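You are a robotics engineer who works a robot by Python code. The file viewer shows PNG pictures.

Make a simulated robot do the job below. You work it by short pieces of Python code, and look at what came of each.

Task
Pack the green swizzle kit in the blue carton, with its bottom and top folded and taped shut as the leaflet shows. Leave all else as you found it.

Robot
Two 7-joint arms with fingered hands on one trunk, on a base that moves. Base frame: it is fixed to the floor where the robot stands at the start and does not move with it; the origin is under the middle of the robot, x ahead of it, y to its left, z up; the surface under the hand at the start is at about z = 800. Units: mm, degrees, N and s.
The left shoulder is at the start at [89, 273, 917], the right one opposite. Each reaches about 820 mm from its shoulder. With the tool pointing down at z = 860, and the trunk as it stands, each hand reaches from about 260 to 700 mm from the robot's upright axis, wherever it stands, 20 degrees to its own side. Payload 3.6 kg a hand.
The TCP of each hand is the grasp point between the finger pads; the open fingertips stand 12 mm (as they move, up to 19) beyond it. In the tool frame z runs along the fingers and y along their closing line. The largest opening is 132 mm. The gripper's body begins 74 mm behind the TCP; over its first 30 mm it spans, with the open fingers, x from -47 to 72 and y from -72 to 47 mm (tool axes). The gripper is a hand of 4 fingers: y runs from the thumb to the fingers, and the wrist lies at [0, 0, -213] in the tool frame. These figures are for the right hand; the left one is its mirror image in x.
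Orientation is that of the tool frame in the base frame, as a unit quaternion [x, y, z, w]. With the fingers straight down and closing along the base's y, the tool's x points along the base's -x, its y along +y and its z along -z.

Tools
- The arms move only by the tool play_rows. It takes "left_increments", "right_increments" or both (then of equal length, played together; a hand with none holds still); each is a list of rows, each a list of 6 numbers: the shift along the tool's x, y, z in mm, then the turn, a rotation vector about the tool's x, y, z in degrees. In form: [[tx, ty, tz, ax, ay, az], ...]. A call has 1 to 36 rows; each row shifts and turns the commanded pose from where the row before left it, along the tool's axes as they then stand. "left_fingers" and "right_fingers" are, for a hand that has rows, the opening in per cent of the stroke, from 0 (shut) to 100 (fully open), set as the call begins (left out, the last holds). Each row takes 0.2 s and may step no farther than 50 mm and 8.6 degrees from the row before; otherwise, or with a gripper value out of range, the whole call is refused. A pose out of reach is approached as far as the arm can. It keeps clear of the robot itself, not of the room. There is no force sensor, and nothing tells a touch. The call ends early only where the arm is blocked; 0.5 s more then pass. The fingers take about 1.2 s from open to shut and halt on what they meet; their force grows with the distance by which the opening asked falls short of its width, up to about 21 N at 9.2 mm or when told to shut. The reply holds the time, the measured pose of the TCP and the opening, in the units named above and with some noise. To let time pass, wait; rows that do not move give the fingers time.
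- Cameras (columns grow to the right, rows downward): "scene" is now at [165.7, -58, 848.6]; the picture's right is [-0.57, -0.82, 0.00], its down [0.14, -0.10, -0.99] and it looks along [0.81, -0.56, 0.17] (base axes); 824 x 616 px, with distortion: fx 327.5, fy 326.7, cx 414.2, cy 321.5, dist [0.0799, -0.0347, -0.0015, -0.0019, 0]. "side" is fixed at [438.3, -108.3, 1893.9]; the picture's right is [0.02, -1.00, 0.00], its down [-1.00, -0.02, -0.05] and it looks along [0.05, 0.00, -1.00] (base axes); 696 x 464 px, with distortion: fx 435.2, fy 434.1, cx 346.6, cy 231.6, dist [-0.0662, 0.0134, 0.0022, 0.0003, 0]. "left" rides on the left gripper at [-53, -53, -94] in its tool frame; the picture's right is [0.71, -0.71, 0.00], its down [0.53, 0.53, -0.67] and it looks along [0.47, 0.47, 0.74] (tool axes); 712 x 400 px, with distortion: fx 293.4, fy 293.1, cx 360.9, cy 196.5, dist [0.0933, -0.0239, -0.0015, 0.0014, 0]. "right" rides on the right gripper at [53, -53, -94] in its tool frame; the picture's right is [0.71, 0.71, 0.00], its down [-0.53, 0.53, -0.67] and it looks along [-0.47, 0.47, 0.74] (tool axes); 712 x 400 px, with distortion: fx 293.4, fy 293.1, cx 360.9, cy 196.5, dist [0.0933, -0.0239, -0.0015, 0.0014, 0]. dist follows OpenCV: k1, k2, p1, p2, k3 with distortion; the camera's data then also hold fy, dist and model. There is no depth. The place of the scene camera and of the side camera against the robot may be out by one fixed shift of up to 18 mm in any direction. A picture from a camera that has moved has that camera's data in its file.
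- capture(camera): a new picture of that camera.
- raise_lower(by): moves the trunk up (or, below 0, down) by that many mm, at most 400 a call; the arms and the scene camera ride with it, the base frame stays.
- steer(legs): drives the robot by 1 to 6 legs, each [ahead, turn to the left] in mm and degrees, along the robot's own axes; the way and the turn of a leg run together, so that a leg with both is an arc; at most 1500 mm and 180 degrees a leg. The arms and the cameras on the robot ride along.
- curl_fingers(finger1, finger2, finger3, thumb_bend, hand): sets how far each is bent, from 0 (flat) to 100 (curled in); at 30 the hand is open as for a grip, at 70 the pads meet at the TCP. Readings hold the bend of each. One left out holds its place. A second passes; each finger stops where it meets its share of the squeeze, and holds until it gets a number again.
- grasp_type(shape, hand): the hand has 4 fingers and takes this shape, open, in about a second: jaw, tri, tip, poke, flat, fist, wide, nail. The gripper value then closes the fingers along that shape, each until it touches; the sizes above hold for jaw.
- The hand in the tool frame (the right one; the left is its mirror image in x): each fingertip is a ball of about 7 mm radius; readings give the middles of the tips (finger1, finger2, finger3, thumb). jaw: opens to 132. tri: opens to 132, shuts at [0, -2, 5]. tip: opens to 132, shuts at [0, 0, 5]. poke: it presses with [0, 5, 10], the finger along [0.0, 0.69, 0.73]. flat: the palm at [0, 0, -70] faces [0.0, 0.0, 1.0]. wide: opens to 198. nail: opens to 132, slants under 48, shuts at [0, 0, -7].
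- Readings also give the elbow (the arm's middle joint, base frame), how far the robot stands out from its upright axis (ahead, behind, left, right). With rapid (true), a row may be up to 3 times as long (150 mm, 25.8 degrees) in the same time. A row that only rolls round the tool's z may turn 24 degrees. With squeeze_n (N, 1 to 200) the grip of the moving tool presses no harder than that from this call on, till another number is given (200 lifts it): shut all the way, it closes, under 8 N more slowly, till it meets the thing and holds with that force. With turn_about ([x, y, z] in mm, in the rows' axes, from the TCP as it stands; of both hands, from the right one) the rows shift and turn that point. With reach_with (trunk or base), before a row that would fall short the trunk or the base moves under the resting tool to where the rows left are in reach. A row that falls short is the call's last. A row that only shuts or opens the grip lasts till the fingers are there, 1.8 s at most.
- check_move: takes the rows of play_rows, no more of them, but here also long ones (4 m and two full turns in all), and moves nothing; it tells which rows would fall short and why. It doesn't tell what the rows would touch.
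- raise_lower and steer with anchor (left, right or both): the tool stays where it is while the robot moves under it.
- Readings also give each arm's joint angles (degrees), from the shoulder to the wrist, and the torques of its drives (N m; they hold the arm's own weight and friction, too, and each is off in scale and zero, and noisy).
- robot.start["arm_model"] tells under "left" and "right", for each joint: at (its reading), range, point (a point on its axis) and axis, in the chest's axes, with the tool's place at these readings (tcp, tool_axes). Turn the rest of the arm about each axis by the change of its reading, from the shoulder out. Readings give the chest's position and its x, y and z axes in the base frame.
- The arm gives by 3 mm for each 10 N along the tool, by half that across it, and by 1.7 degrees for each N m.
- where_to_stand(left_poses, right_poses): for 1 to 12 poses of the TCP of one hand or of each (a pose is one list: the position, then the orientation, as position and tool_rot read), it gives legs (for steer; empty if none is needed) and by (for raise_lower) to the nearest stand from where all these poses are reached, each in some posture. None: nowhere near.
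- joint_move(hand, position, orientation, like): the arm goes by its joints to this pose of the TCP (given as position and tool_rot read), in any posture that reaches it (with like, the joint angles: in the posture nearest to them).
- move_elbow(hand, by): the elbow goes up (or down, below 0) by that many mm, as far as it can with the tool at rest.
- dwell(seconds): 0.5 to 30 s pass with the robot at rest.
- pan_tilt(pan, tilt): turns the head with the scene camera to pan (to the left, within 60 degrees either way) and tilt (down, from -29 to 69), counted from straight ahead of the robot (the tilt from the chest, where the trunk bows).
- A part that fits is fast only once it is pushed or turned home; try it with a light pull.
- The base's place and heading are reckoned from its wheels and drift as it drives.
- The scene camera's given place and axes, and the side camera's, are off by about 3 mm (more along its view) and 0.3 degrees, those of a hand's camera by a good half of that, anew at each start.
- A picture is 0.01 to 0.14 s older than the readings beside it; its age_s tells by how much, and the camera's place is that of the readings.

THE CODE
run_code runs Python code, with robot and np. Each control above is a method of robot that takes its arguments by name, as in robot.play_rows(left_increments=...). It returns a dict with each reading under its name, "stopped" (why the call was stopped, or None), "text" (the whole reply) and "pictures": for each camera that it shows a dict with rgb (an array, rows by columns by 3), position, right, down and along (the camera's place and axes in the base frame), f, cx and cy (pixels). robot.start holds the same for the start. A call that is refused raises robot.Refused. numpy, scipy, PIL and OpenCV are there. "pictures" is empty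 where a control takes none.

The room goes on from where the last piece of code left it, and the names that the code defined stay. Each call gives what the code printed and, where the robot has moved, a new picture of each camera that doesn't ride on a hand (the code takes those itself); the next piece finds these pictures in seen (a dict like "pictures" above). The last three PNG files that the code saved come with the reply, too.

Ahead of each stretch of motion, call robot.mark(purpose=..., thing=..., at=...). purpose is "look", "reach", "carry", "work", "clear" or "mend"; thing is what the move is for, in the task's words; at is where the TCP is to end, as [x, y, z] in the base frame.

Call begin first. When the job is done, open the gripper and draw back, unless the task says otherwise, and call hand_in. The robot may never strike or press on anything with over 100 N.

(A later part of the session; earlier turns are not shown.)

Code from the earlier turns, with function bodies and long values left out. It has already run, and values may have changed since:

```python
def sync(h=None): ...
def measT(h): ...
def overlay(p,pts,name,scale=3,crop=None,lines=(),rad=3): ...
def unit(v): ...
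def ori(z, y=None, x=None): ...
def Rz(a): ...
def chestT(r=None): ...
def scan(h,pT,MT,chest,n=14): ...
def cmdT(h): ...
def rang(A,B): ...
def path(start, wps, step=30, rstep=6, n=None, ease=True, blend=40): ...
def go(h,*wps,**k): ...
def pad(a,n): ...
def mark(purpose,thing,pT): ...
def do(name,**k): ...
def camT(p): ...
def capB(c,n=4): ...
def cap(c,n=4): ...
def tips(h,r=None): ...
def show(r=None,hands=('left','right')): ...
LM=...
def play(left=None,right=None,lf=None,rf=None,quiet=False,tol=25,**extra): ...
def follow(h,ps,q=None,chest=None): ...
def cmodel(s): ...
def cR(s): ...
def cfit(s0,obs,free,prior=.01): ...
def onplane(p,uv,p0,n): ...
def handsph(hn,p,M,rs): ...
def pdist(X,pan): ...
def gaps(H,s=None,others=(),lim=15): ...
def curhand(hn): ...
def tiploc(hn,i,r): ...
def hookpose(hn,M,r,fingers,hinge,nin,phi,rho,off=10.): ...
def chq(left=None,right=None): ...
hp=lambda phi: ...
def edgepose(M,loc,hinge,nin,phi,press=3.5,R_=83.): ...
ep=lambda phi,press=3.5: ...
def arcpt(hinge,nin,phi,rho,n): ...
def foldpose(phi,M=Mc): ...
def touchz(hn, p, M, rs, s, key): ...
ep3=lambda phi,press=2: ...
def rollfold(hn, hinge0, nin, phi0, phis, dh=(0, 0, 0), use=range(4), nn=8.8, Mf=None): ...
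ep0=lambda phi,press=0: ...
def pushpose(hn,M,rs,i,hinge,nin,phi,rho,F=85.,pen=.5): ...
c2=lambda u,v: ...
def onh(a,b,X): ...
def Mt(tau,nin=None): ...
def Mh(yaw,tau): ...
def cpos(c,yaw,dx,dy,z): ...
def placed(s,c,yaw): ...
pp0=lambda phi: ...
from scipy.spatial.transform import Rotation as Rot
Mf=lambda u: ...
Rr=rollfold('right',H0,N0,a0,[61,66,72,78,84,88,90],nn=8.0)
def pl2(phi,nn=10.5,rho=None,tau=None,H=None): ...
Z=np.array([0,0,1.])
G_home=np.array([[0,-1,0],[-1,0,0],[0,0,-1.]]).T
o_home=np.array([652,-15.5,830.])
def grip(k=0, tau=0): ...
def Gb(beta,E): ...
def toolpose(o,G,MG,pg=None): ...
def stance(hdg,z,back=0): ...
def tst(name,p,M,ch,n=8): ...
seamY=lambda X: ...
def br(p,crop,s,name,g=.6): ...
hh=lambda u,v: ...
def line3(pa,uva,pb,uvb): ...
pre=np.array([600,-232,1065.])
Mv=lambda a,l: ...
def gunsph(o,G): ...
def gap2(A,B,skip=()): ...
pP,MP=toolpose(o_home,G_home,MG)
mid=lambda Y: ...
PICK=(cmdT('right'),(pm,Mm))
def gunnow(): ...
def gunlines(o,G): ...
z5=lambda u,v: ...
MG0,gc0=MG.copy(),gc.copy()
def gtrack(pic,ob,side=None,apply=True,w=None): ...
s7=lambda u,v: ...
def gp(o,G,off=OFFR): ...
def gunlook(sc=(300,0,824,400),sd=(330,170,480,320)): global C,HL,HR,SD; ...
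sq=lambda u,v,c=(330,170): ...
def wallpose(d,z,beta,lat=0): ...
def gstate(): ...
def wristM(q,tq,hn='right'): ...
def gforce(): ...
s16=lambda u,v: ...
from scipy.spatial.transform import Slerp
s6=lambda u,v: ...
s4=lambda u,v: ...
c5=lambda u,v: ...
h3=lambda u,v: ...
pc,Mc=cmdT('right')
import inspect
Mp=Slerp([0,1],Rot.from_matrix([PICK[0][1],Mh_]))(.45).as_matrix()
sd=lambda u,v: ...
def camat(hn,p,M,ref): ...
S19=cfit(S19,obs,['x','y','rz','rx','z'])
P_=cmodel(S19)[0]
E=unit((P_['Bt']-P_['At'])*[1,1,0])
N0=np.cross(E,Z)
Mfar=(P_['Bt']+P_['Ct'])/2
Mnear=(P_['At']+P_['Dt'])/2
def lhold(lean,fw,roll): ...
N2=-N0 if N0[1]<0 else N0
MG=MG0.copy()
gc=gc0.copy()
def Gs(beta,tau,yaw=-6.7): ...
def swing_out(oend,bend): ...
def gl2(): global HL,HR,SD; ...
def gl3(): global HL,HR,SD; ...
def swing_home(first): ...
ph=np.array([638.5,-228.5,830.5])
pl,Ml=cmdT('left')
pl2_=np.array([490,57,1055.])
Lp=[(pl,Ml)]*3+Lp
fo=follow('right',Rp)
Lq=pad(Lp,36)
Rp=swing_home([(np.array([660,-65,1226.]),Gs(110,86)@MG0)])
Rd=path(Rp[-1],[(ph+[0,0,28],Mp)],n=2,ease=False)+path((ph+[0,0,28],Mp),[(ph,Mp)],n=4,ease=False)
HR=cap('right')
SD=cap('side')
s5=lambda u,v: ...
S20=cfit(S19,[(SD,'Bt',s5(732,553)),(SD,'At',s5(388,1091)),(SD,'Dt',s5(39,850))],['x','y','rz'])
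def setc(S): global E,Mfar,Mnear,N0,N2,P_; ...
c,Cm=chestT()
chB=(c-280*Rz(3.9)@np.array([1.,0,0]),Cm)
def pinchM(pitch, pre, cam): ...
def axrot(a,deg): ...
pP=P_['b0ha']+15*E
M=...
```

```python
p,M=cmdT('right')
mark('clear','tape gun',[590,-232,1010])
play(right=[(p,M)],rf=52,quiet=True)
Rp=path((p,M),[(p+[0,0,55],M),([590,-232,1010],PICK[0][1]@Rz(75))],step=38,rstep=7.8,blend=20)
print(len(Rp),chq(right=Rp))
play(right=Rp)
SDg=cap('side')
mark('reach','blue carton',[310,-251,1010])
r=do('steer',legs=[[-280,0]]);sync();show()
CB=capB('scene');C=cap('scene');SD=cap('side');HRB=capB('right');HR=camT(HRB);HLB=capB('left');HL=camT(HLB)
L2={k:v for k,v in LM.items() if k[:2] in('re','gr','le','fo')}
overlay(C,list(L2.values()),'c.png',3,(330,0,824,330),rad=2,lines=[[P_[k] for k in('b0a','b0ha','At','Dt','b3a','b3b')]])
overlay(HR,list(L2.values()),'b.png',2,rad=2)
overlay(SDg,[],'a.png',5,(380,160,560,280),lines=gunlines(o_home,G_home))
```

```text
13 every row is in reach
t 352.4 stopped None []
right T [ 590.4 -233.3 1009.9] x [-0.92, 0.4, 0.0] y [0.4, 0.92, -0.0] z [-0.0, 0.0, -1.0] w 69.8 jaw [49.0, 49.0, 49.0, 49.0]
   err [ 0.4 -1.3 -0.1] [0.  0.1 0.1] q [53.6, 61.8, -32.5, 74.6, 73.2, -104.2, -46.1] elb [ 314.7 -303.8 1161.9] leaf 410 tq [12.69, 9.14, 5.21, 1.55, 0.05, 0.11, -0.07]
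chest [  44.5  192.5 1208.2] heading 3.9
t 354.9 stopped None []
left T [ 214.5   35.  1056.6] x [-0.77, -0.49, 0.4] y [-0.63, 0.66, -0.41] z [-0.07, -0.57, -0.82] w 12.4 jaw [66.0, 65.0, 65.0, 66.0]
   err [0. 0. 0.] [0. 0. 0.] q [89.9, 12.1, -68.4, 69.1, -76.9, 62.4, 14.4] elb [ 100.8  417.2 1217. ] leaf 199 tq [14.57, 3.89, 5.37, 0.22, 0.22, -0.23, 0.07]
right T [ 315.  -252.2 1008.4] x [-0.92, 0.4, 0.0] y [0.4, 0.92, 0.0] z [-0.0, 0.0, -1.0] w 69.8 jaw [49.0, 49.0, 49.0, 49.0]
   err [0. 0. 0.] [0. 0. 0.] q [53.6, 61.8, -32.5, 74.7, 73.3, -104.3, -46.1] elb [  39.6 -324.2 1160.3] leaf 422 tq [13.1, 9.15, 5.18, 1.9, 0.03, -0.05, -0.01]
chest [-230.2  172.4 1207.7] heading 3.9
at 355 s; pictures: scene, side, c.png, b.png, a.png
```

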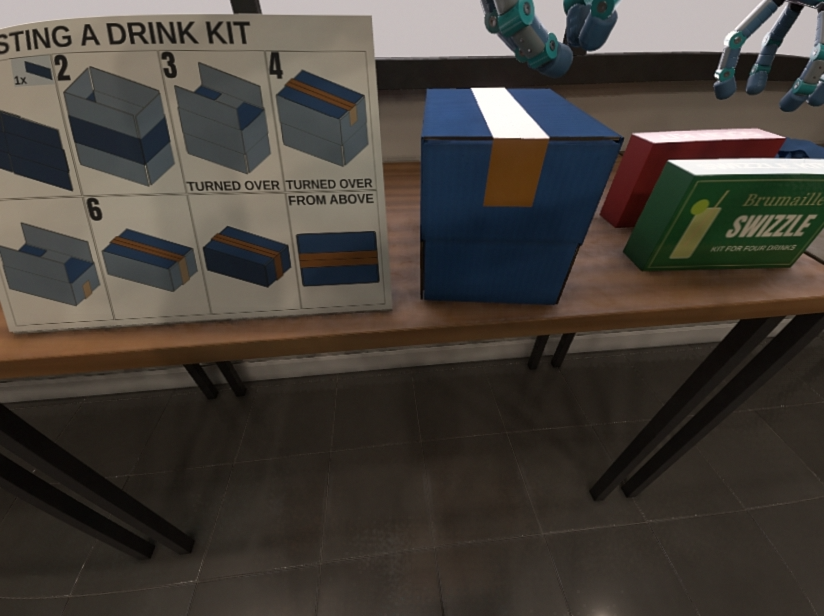

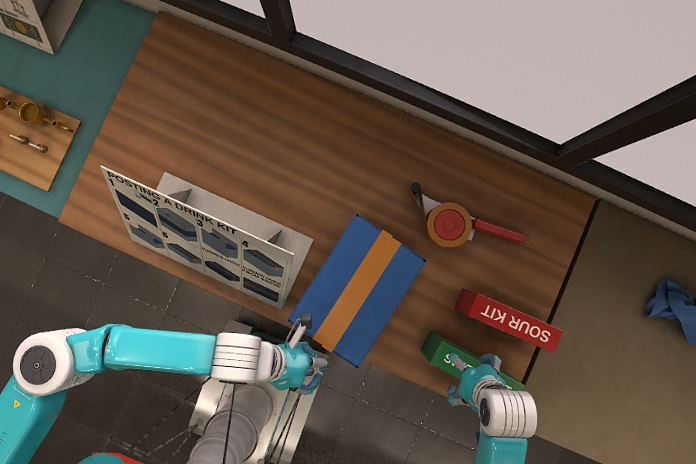

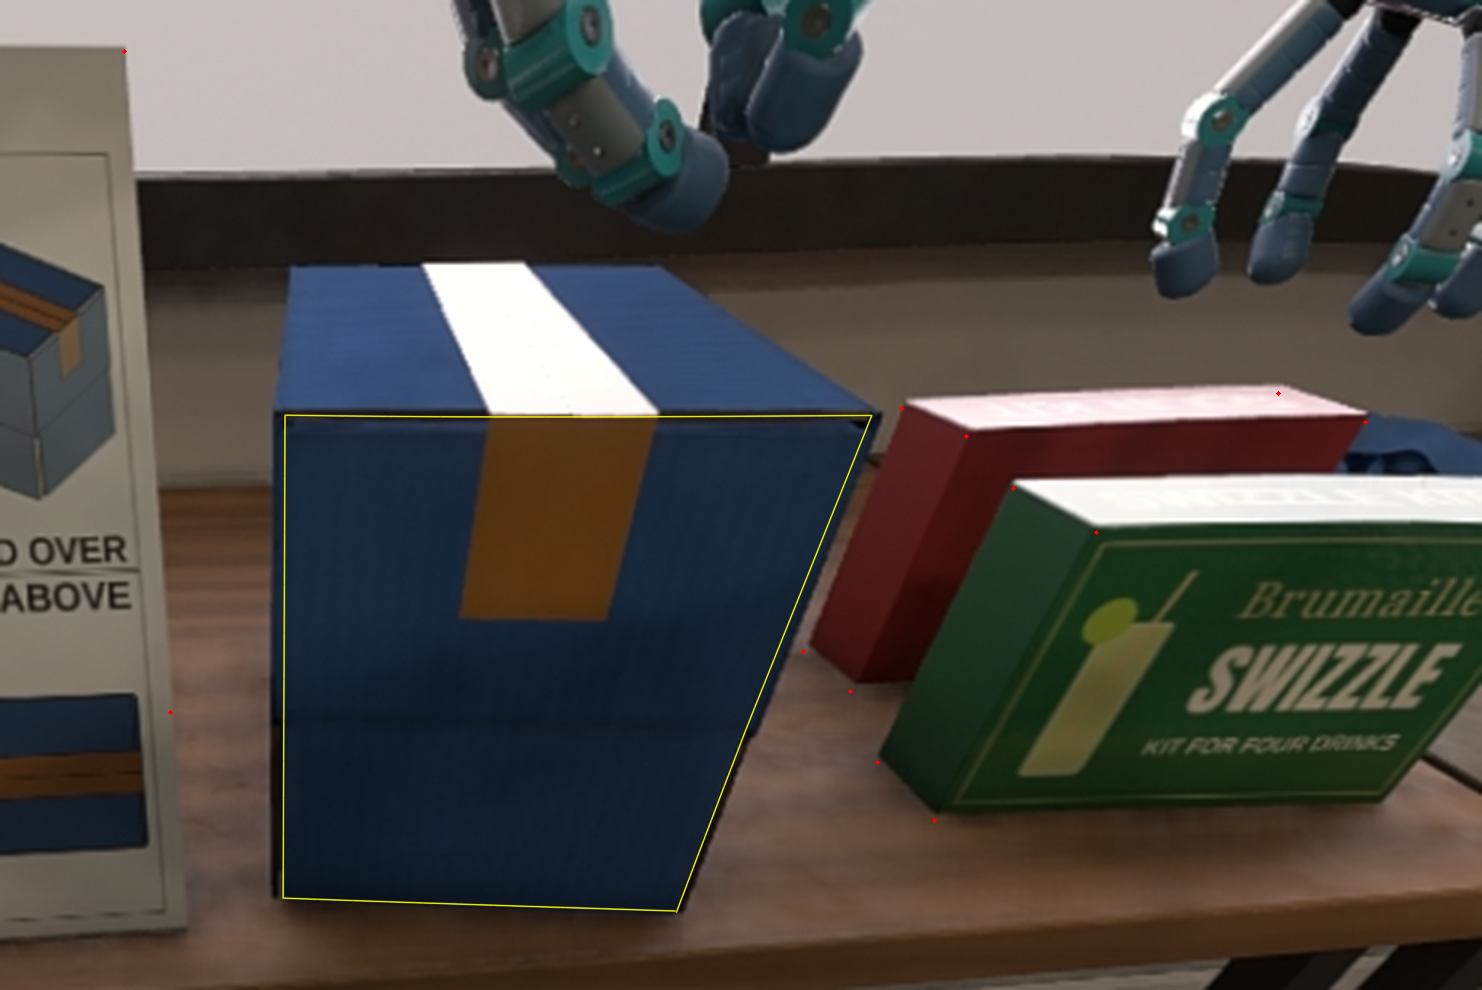

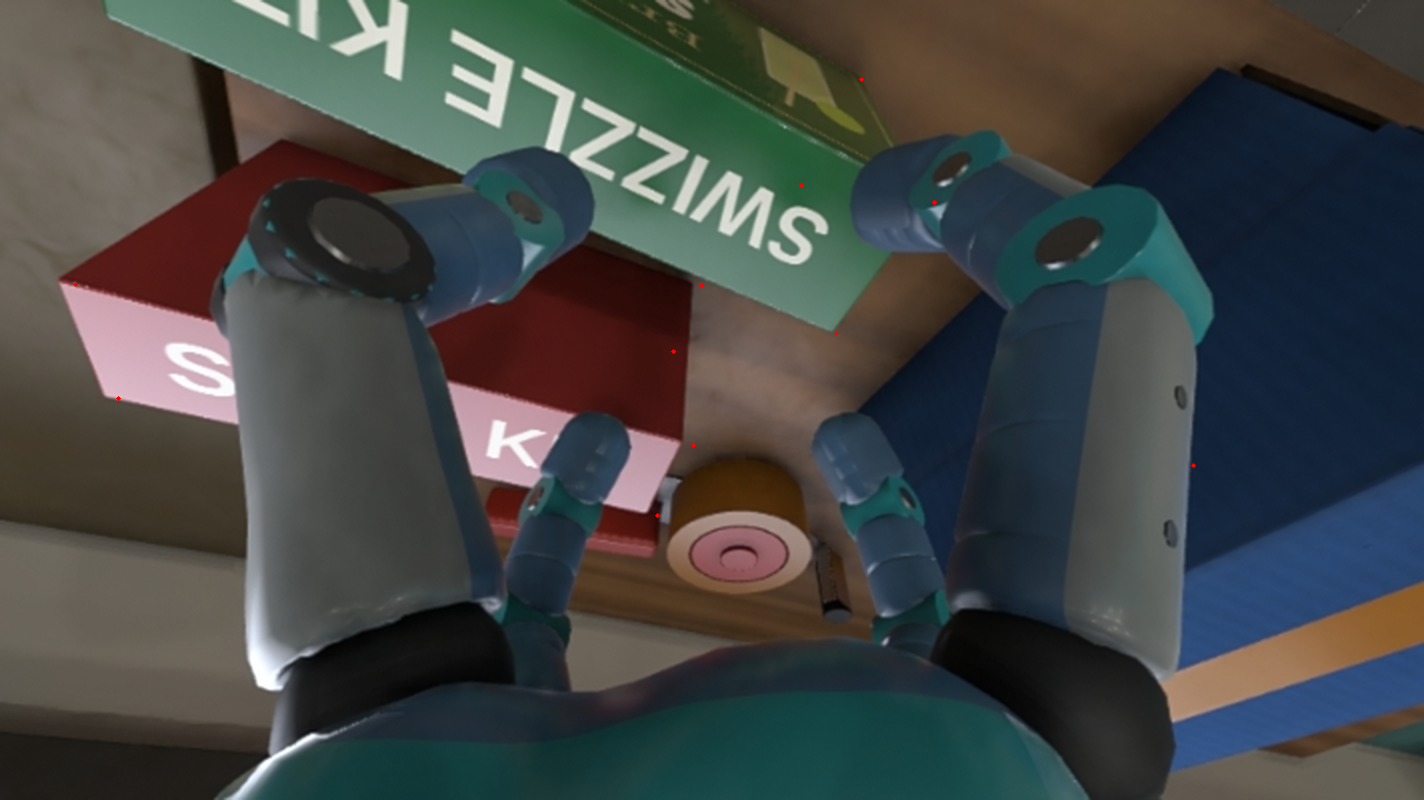

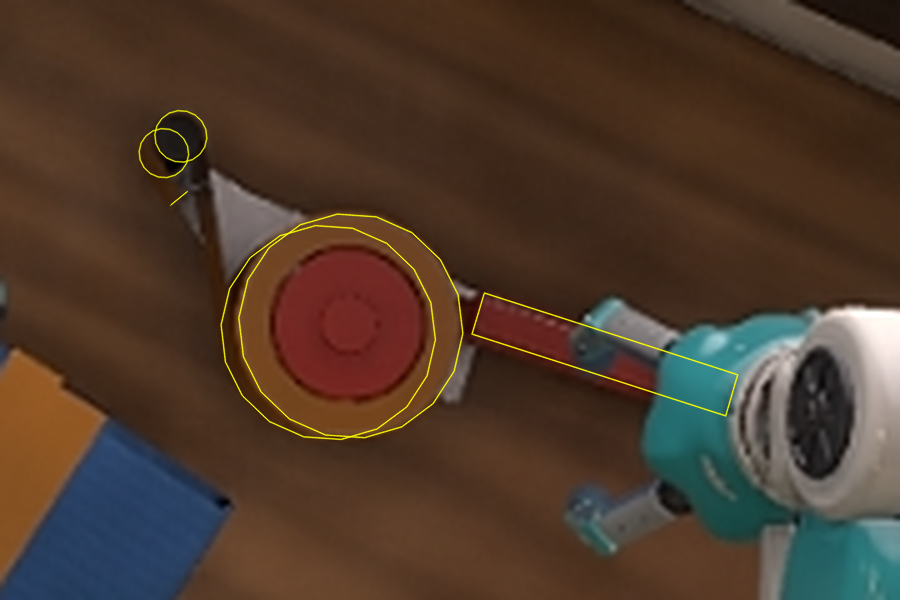

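```python
print([onplane(C,np.array(uv,float),0).round(0) for uv in((598,498),(630,495),(150,556),(190,551))])
c3=lambda u,v:np.array([330+u/3,v/3])
s5=lambda u,v:np.array([280+u/5,150+v/5])
S21=cfit(S20,[(HR,'b0a',np.array([1218,69])/2),(C,'b3a',c3(280,899)),(C,'b3b',c3(680,912)),(C,'At',c3(878,412)),(C,'Dt',c3(277,411)),(C,'Bt',c3(660,267)),(C,'Ct',c3(291,267))],['x','y','rz','z'])
setc(S21);print({k:P_[k].round(1).tolist() for k in('b0a','b0ha','b3b','b3a')}, onplane(HR,np.array([1218,69])/2,800))
pP=P_['b0a']+17*E;pP[2]=829
MP=pinchM(24,0,180)
E0=E.copy();N20=N2.copy()
def rollpose(psi,yc,c,yaw=None,x=None,nose=0):
    # pinch pose for the carton rolled by psi, cross-section centred on yc at its near end, lowest edge c above the table
    a=np.radians(psi);K=np.array([[0,-29],[170,-29],[170,161],[0,161]],float)
    y=K[:,0]*np.cos(a)+K[:,1]*np.sin(a);z=-K[:,0]*np.sin(a)+K[:,1]*np.cos(a)
    y0=np.degrees(np.arctan2(E0[1],E0[0]));Rw=Rz(0 if yaw is None else yaw-y0)
    return np.array([pP[0] if x is None else x,yc-(y.min()+y.max())/2,800+c-z.min()]),Rw@axrot(N20,-nose)@axrot(E0,-psi)@MP
pre=pP-32*E+[0,0,9]
pc,Mc=cmdT('right')
Mmid=Slerp([0,1],Rot.from_matrix([Mc,MP]))(.5).as_matrix();print(rang(Mc,MP))
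Rp=path((pc,Mc),[(np.array([215,-200,985.]),Slerp([0,1],Rot.from_matrix([Mc,MP]))(.35).as_matrix()),(pre+[-35,-25,45],Slerp([0,1],Rot.from_matrix([Mc,MP]))(.85).as_matrix()),(pre,MP)],step=36,rstep=7.5)
ks=[(0,42,0),(25,5,0),(50,0,25),(90,5,60),(135,20,45),(160,10,5),(180,0,0)]
Rr=path((pP,MP),[rollpose(*k) for k in ks[1:]],step=30,rstep=7)
al=Rp+[(pP,MP)]+Rr
fo=follow('right',al)
for i,(p,M) in enumerate(al):
    H=handsph('right',p,M,20);ov=H[0][:,0]+H[1]>211
    print(i,p.round(0),fo[i][0].round(0),round(fo[i][1],1),'elb',fo[i][2][3].round(0),'wr',fo[i][2][5].round(0),'tab',round((H[0][:,2]-H[1])[ov].min()-800) if ov.any() else '')
print(chq(right=al))
```

```text
Traceback (most recent call last):
  File "code201", line 1, in <module>
    print([onplane(C,np.array(uv,float),0).round(0) for uv in((598,498),(630,495),(150,556),(190,551))])
           ~~~~~~~^^^^^^^^^^^^^^^^^^^^^^^^
TypeError: onplane() missing 1 required positional argument: 'n'
at 355 s; pictures: none, as the robot has not moved
```

```python
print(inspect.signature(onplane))
def onz(p,uv,z): return onplane(p,np.array(uv,float),np.array([0,0,float(z)]),Z)
print([onz(C,uv,0).round(0) for uv in((598,498),(630,495),(150,556),(190,551))])
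c3=lambda u,v:np.array([330+u/3,v/3])
S21=cfit(S20,[(HR,'b0a',np.array([1218,69])/2),(C,'b3a',c3(280,899)),(C,'b3b',c3(680,912)),(C,'At',c3(878,412)),(C,'Dt',c3(277,411)),(C,'Bt',c3(660,267)),(C,'Ct',c3(291,267))],['x','y','rz','z'])
setc(S21);print({k:P_[k].round(1).tolist() for k in('b0a','b0ha','b3b','b3a')}, onz(HR,np.array([1218,69])/2,800))
pP=P_['b0a']+17*E;pP[2]=829
MP=pinchM(24,0,180)
E0=E.copy();N20=N2.copy()
def rollpose(psi,yc,c,yaw=None,x=None,nose=0):
    # pinch pose for the carton rolled by psi, cross-section centred on yc at its near end, lowest edge c above the table
    a=np.radians(psi);K=np.array([[0,-29],[170,-29],[170,161],[0,161]],float)
    y=K[:,0]*np.cos(a)+K[:,1]*np.sin(a);z=-K[:,0]*np.sin(a)+K[:,1]*np.cos(a)
    y0=np.degrees(np.arctan2(E0[1],E0[0]));Rw=Rz(0 if yaw is None else yaw-y0)
    return np.array([pP[0] if x is None else x,yc-(y.min()+y.max())/2,800+c-z.min()]),Rw@axrot(N20,-nose)@axrot(E0,-psi)@MP
pre=pP-32*E+[0,0,9]
pc,Mc=cmdT('right');print(rang(Mc,MP))
sl=Slerp([0,1],Rot.from_matrix([Mc,MP]))
Rp=path((pc,Mc),[(np.array([215,-200,985.]),sl(.35).as_matrix()),(pre+[-35,-25,45],sl(.85).as_matrix()),(pre,MP)],step=36,rstep=7.5)
ks=[(0,42,0),(25,5,0),(50,0,25),(90,5,60),(135,20,45),(160,10,5),(180,0,0)]
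Rr=path((pP,MP),[rollpose(*k) for k in ks[1:]],step=30,rstep=7)
al=Rp+[(pP,MP)]+Rr
fo=follow('right',al)
for i,(p,M) in enumerate(al):
    H=handsph('right',p,M,20);ov=H[0][:,0]+H[1]>211
    print(i,p.round(0),fo[i][0].round(0),round(fo[i][1],1),'elb',fo[i][2][3].round(0),'wr',fo[i][2][5].round(0),'tab',round((H[0][:,2]-H[1])[ov].min()-800) if ov.any() else '')
print(chq(right=al))
```

```text
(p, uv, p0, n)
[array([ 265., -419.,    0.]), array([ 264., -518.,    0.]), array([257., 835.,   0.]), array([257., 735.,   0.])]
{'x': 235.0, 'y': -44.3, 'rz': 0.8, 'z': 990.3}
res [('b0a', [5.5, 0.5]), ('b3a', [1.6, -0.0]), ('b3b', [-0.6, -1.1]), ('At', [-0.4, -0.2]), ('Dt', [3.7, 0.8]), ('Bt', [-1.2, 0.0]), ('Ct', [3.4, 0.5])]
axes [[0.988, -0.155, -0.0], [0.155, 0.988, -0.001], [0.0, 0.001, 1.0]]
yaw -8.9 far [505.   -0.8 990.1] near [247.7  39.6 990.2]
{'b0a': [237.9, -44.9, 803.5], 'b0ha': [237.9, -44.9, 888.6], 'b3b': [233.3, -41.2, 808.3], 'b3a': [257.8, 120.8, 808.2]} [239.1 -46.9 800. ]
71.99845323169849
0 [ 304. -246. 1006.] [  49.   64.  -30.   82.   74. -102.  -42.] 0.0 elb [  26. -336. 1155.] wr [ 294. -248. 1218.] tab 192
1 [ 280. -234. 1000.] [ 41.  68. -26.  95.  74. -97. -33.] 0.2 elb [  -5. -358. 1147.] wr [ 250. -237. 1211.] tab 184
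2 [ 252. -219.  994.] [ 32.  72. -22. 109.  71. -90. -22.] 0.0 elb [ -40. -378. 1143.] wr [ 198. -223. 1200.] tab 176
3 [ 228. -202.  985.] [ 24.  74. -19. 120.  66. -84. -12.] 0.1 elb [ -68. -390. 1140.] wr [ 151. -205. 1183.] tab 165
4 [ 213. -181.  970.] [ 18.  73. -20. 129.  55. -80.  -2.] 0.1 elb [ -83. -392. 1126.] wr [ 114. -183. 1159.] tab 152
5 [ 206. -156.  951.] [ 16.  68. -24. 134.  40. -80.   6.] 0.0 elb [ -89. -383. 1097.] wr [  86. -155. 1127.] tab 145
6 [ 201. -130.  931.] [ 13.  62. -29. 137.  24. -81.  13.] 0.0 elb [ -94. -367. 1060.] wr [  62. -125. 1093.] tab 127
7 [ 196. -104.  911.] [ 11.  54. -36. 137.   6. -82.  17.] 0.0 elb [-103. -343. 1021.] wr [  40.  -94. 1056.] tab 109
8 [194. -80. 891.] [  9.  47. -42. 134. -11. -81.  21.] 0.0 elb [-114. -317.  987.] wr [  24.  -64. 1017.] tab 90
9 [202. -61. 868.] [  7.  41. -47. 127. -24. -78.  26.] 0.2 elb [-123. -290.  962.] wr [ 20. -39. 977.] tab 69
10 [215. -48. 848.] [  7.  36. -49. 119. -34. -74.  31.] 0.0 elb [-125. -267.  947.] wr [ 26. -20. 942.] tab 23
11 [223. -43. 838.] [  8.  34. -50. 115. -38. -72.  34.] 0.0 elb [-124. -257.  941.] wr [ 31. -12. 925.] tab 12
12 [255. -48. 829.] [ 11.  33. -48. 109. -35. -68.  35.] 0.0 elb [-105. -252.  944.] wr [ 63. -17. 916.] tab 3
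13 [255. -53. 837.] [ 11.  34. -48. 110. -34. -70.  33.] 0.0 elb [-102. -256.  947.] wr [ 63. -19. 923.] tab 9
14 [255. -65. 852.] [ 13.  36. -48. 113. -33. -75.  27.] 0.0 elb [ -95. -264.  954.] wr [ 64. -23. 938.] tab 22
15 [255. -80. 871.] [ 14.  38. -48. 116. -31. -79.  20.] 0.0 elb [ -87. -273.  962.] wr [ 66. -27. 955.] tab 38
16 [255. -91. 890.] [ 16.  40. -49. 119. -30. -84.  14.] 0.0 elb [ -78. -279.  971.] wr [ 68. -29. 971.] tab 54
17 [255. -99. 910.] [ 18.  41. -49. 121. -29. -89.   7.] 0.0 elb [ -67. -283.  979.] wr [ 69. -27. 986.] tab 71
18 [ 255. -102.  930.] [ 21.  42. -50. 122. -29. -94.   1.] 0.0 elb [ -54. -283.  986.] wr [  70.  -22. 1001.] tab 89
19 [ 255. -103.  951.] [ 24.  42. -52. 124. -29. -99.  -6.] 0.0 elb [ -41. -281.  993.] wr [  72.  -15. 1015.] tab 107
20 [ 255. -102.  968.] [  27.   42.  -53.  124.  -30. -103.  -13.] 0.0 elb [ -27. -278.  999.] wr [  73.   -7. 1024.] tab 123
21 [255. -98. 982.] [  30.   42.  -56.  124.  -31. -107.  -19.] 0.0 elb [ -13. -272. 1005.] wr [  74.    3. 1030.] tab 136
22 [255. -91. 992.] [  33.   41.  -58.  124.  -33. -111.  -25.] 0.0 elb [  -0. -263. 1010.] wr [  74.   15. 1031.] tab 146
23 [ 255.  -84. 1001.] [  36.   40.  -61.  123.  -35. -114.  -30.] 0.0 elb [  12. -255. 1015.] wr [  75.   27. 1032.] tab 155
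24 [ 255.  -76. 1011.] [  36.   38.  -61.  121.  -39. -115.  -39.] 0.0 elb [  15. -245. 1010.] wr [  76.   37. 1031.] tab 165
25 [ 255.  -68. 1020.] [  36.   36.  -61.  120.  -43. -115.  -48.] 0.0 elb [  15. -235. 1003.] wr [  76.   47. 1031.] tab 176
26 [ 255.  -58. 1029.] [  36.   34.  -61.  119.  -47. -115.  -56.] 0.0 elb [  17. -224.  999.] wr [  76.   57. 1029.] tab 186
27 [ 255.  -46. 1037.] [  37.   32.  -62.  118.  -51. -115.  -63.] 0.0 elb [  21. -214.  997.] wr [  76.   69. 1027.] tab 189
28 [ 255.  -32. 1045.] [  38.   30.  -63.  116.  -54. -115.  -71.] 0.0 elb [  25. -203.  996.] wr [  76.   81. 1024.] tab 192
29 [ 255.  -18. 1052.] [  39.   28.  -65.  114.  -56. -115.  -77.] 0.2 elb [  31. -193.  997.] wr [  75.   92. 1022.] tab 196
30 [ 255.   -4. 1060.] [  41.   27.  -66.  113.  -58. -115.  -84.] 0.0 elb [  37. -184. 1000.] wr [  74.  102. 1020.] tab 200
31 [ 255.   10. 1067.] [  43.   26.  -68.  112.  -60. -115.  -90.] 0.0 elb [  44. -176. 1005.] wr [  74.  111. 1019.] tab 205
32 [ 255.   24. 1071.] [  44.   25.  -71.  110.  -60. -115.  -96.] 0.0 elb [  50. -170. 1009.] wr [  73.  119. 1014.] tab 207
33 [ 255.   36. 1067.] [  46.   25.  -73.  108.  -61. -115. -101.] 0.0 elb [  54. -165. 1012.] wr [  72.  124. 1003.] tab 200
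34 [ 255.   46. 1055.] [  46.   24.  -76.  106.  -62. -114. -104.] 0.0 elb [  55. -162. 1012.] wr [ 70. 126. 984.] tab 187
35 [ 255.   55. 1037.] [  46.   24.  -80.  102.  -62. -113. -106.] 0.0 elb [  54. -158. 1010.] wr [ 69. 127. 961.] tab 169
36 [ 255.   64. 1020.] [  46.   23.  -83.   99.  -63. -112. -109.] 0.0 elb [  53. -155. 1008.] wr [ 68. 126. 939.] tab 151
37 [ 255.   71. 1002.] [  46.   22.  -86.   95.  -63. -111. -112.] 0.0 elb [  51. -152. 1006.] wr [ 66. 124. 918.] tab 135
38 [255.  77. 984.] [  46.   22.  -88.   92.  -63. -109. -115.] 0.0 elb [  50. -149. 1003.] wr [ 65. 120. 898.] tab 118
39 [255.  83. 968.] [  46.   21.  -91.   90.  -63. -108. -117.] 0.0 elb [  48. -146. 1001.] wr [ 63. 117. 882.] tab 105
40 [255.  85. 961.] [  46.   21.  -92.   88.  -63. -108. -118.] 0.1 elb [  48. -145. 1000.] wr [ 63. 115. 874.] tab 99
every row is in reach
at 355 s; pictures: scene, side
```

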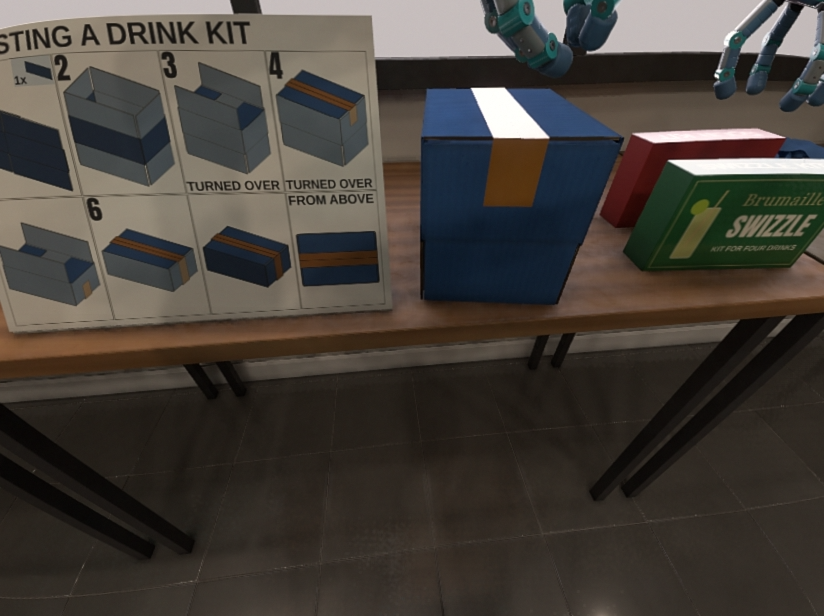

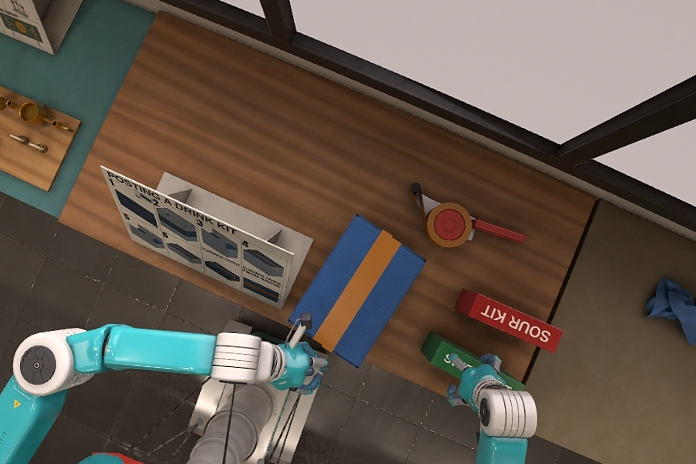

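```python
ML=lhold(35,-15,-45);pL=Mnear+48*E+25*N2;pL[2]=1008
Lp=go('left',(pL+[-10,0,30],ML),(pL+[0,0,10],ML),step=24)+path((pL+[0,0,10],ML),[(pL+[0,0,-9],ML)],n=3,ease=False)
pre=pP-36*E+[0,0,8]
Rp=path((pc,Mc),[(np.array([215,-200,985.]),sl(.35).as_matrix()),(pre+[-35,-25,45],sl(.85).as_matrix()),(pre,MP)],step=32,rstep=7)
print(len(Lp),len(Rp),chq(left=Lp,right=Rp),[round(f[3]) for f in follow('left',Lp)])
print([gaps(handsph('right',p,M,22),S21,[],12) for p,M in Rp[-5:]])
mark('reach','blue carton',pre)
play(left=Lp,right=Rp,rf=19)
HR=cap('right');C=cap('scene');SD=cap('side')
ed=[[P_['b0a'],P_['b0ha']],[P_['b3b'],P_['b3hb']],[P_['b0a'],P_['b0b']]]
overlay(HR,tips('right'),'a.png',4,(220,60,520,330),lines=ed)
overlay(C,tips('right'),'c.png',7,(500,200,680,360),lines=ed)
```

```text
9 13 every row is in reach [191, 175, 156, 138, 123, 116, 114, 111, 108]
[{}, {}, {}, {'b0': (7.1, 'f2.0'), 'b3': (-0.0, 'f2.0')}, {'b0': (7.5, 'f2.0'), 'b3': (-6.1, 'f2.0')}]
t 358.0 stopped None []
left T [ 299.6   57.6 1002.4] x [-0.79, -0.55, 0.28] y [-0.6, 0.59, -0.54] z [0.13, -0.59, -0.8] w 12.1 jaw [68.0, 70.0, 65.0, 66.0]
   err [0.6 0.7 3.4] [-0.4 -0.2 -0.1] q [85.3, 10.0, -71.1, 57.2, -83.1, 53.3, 3.6] elb [  98.5  416.5 1187.6] leaf 109 tq [10.58, 2.26, 0.98, -0.24, -0.07, 0.79, -0.01]
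right T [218.4 -44.1 838.1] x [-0.17, 0.74, -0.65] y [0.39, 0.66, 0.64] z [0.9, -0.14, -0.41] w 25.4 jaw [63.0, 64.0, 63.0, 62.0]
   err [-0.8 -2.1  1.1] [-0.3  0.  -0. ] q [6.4, 33.2, -49.1, 115.9, -38.3, -72.0, 33.2] elb [-131.5 -255.   937.9] leaf 228 tq [5.62, 3.63, 3.26, 4.5, -0.51, 0.29, -0.09]
chest [-231.5  172.3 1206.8] heading 3.9
at 358 s; pictures: scene, side, a.png, c.png
```

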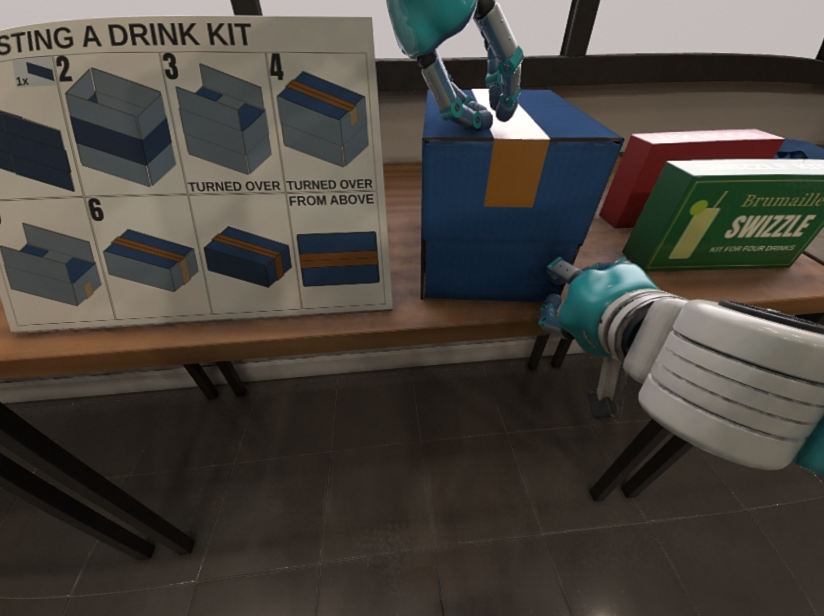

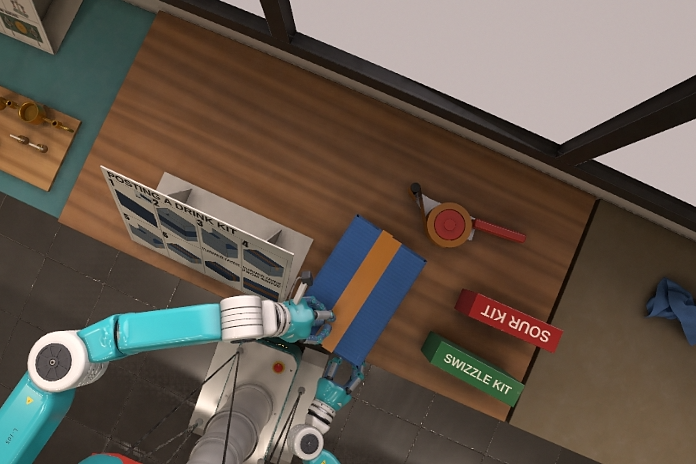

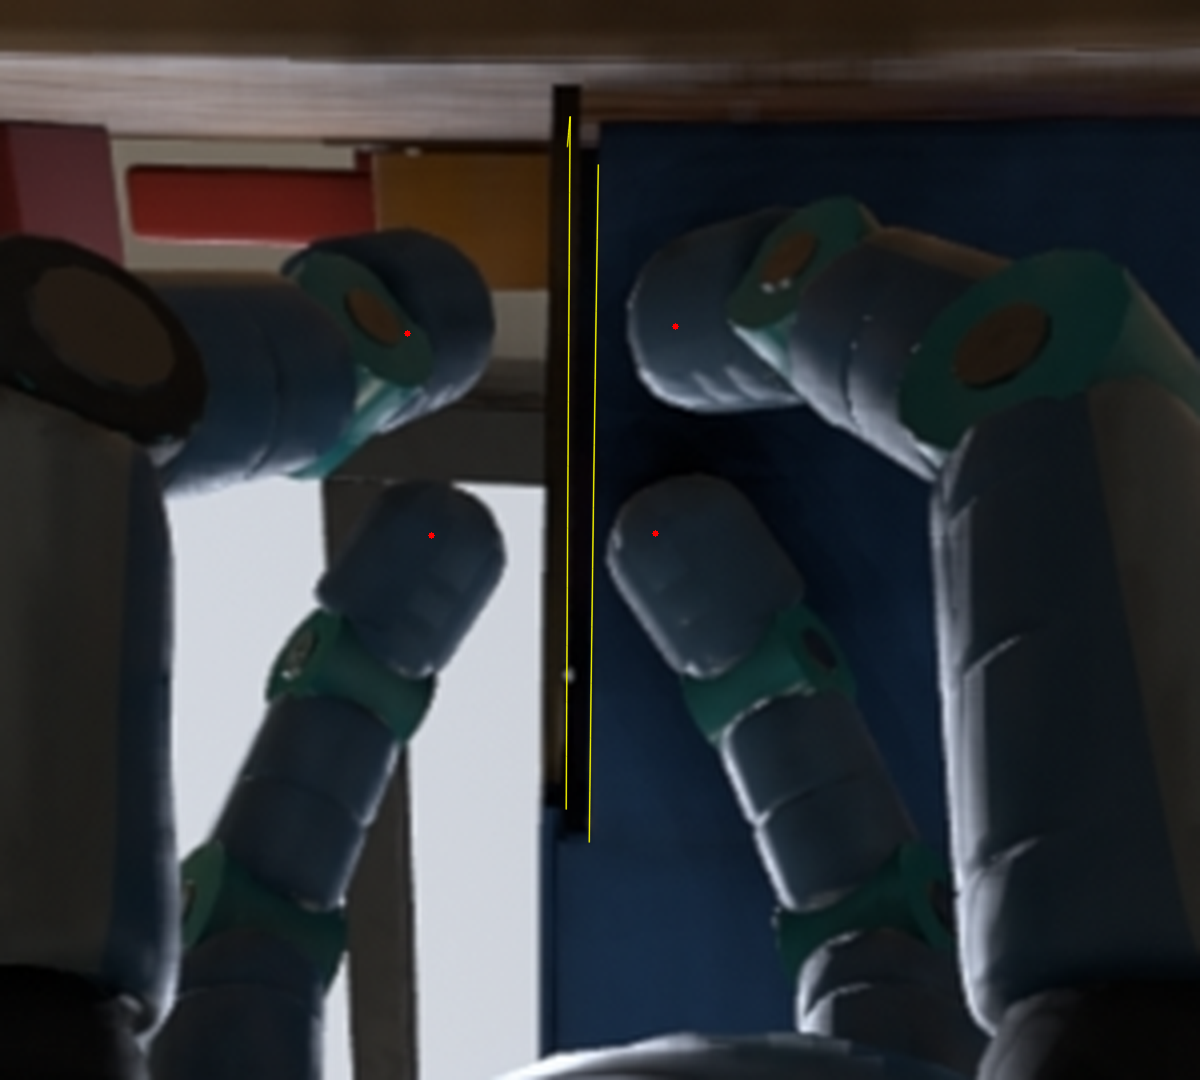

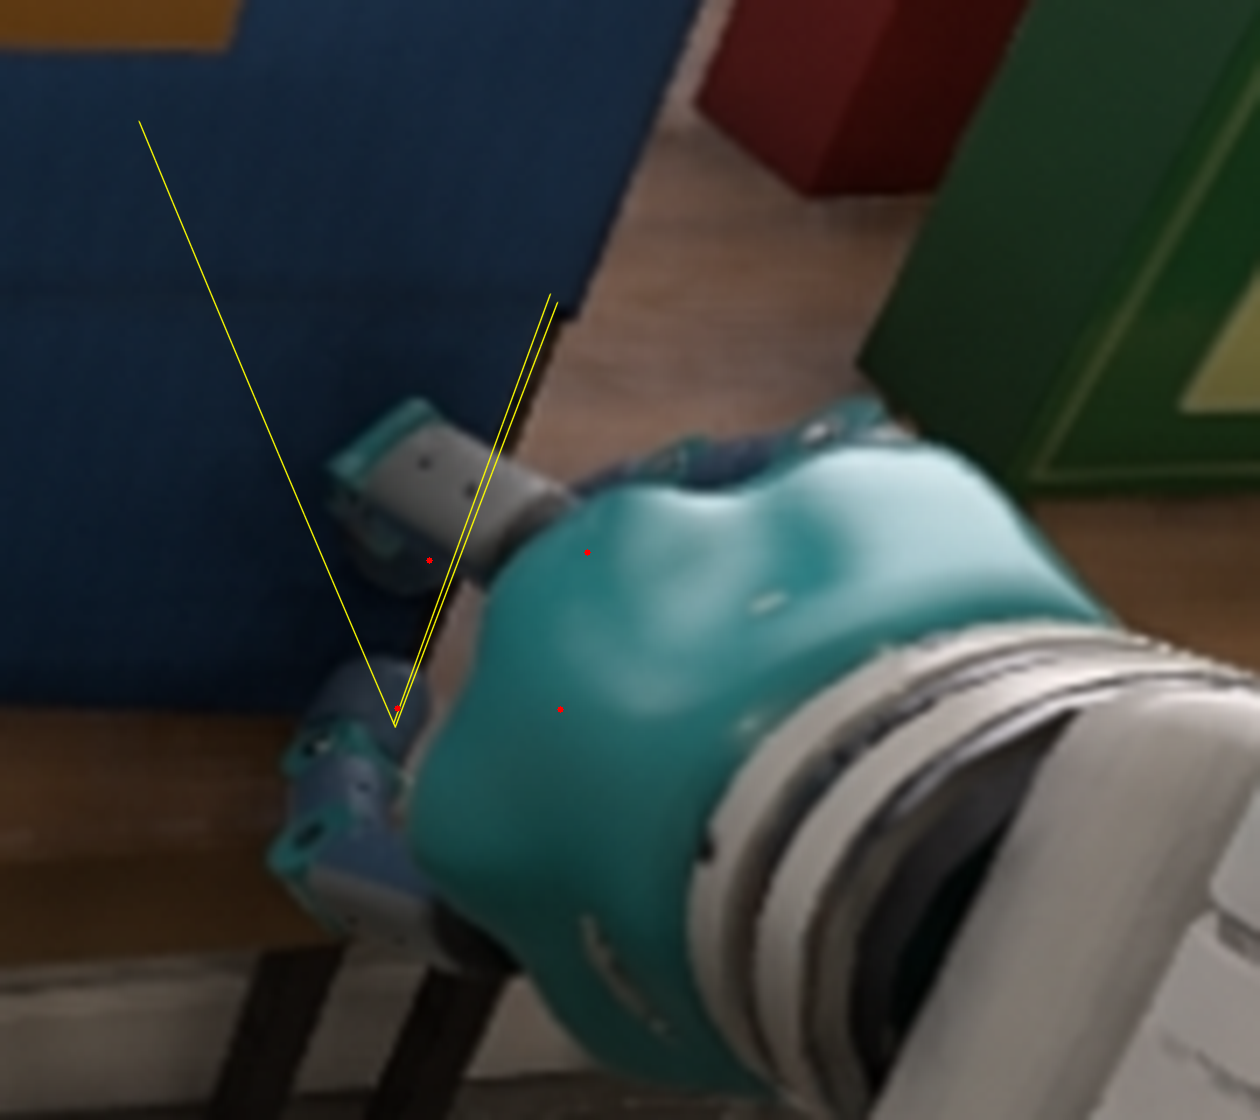

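```python
pc,Mc=cmdT('right');pl,Ml=cmdT('left')
Rp=path((pc,Mc),[(pc+12*E+[0,0,-7],MP),(pP+[1,0,-.5],MP)],n=7,blend=5)
Lp=path((pl,Ml),[(pl+[0,0,-4],Ml)],n=2,ease=False)
mark('reach','blue carton',pP)
play(left=Lp,right=Rp)
HR=cap('right');C=cap('scene')
overlay(HR,tips('right'),'a.png',4,(220,0,520,330),lines=ed)
overlay(C,tips('right'),'c.png',4,(400,80,680,360),lines=ed+[[P_['At'],P_['Dt']]])
```

```text
t 359.9 stopped None []
left T [ 302.    58.3 1004.7] x [-0.79, -0.55, 0.27] y [-0.6, 0.59, -0.55] z [0.14, -0.6, -0.79] w 12.3 jaw [65.0, 68.0, 65.0, 66.0]
   err [3.  1.4 9.7] [-0.6 -0.9  0.1] q [85.3, 10.2, -71.0, 57.1, -83.4, 52.9, 3.4] elb [  96.7  412.5 1186.9] leaf 108 tq [5.39, -1.22, -3.07, 1.44, 0.38, 2.39, 0.07]
right T [253.  -49.  829.4] x [-0.17, 0.74, -0.65] y [0.39, 0.65, 0.65] z [0.9, -0.14, -0.4] w 24.9 jaw [63.0, 64.0, 63.0, 62.0]
   err [-2.7 -1.5  0.9] [ 0.1 -0.2  0.1] q [9.8, 32.7, -47.0, 109.5, -35.5, -67.4, 34.3] elb [-111.4 -251.6  940.4] leaf 218 tq [7.9, 3.29, 4.42, 4.01, -0.81, 0.48, -0.04]
chest [-232.1  172.4 1206.8] heading 3.9
at 360 s; pictures: scene, side, a.png, c.png
```

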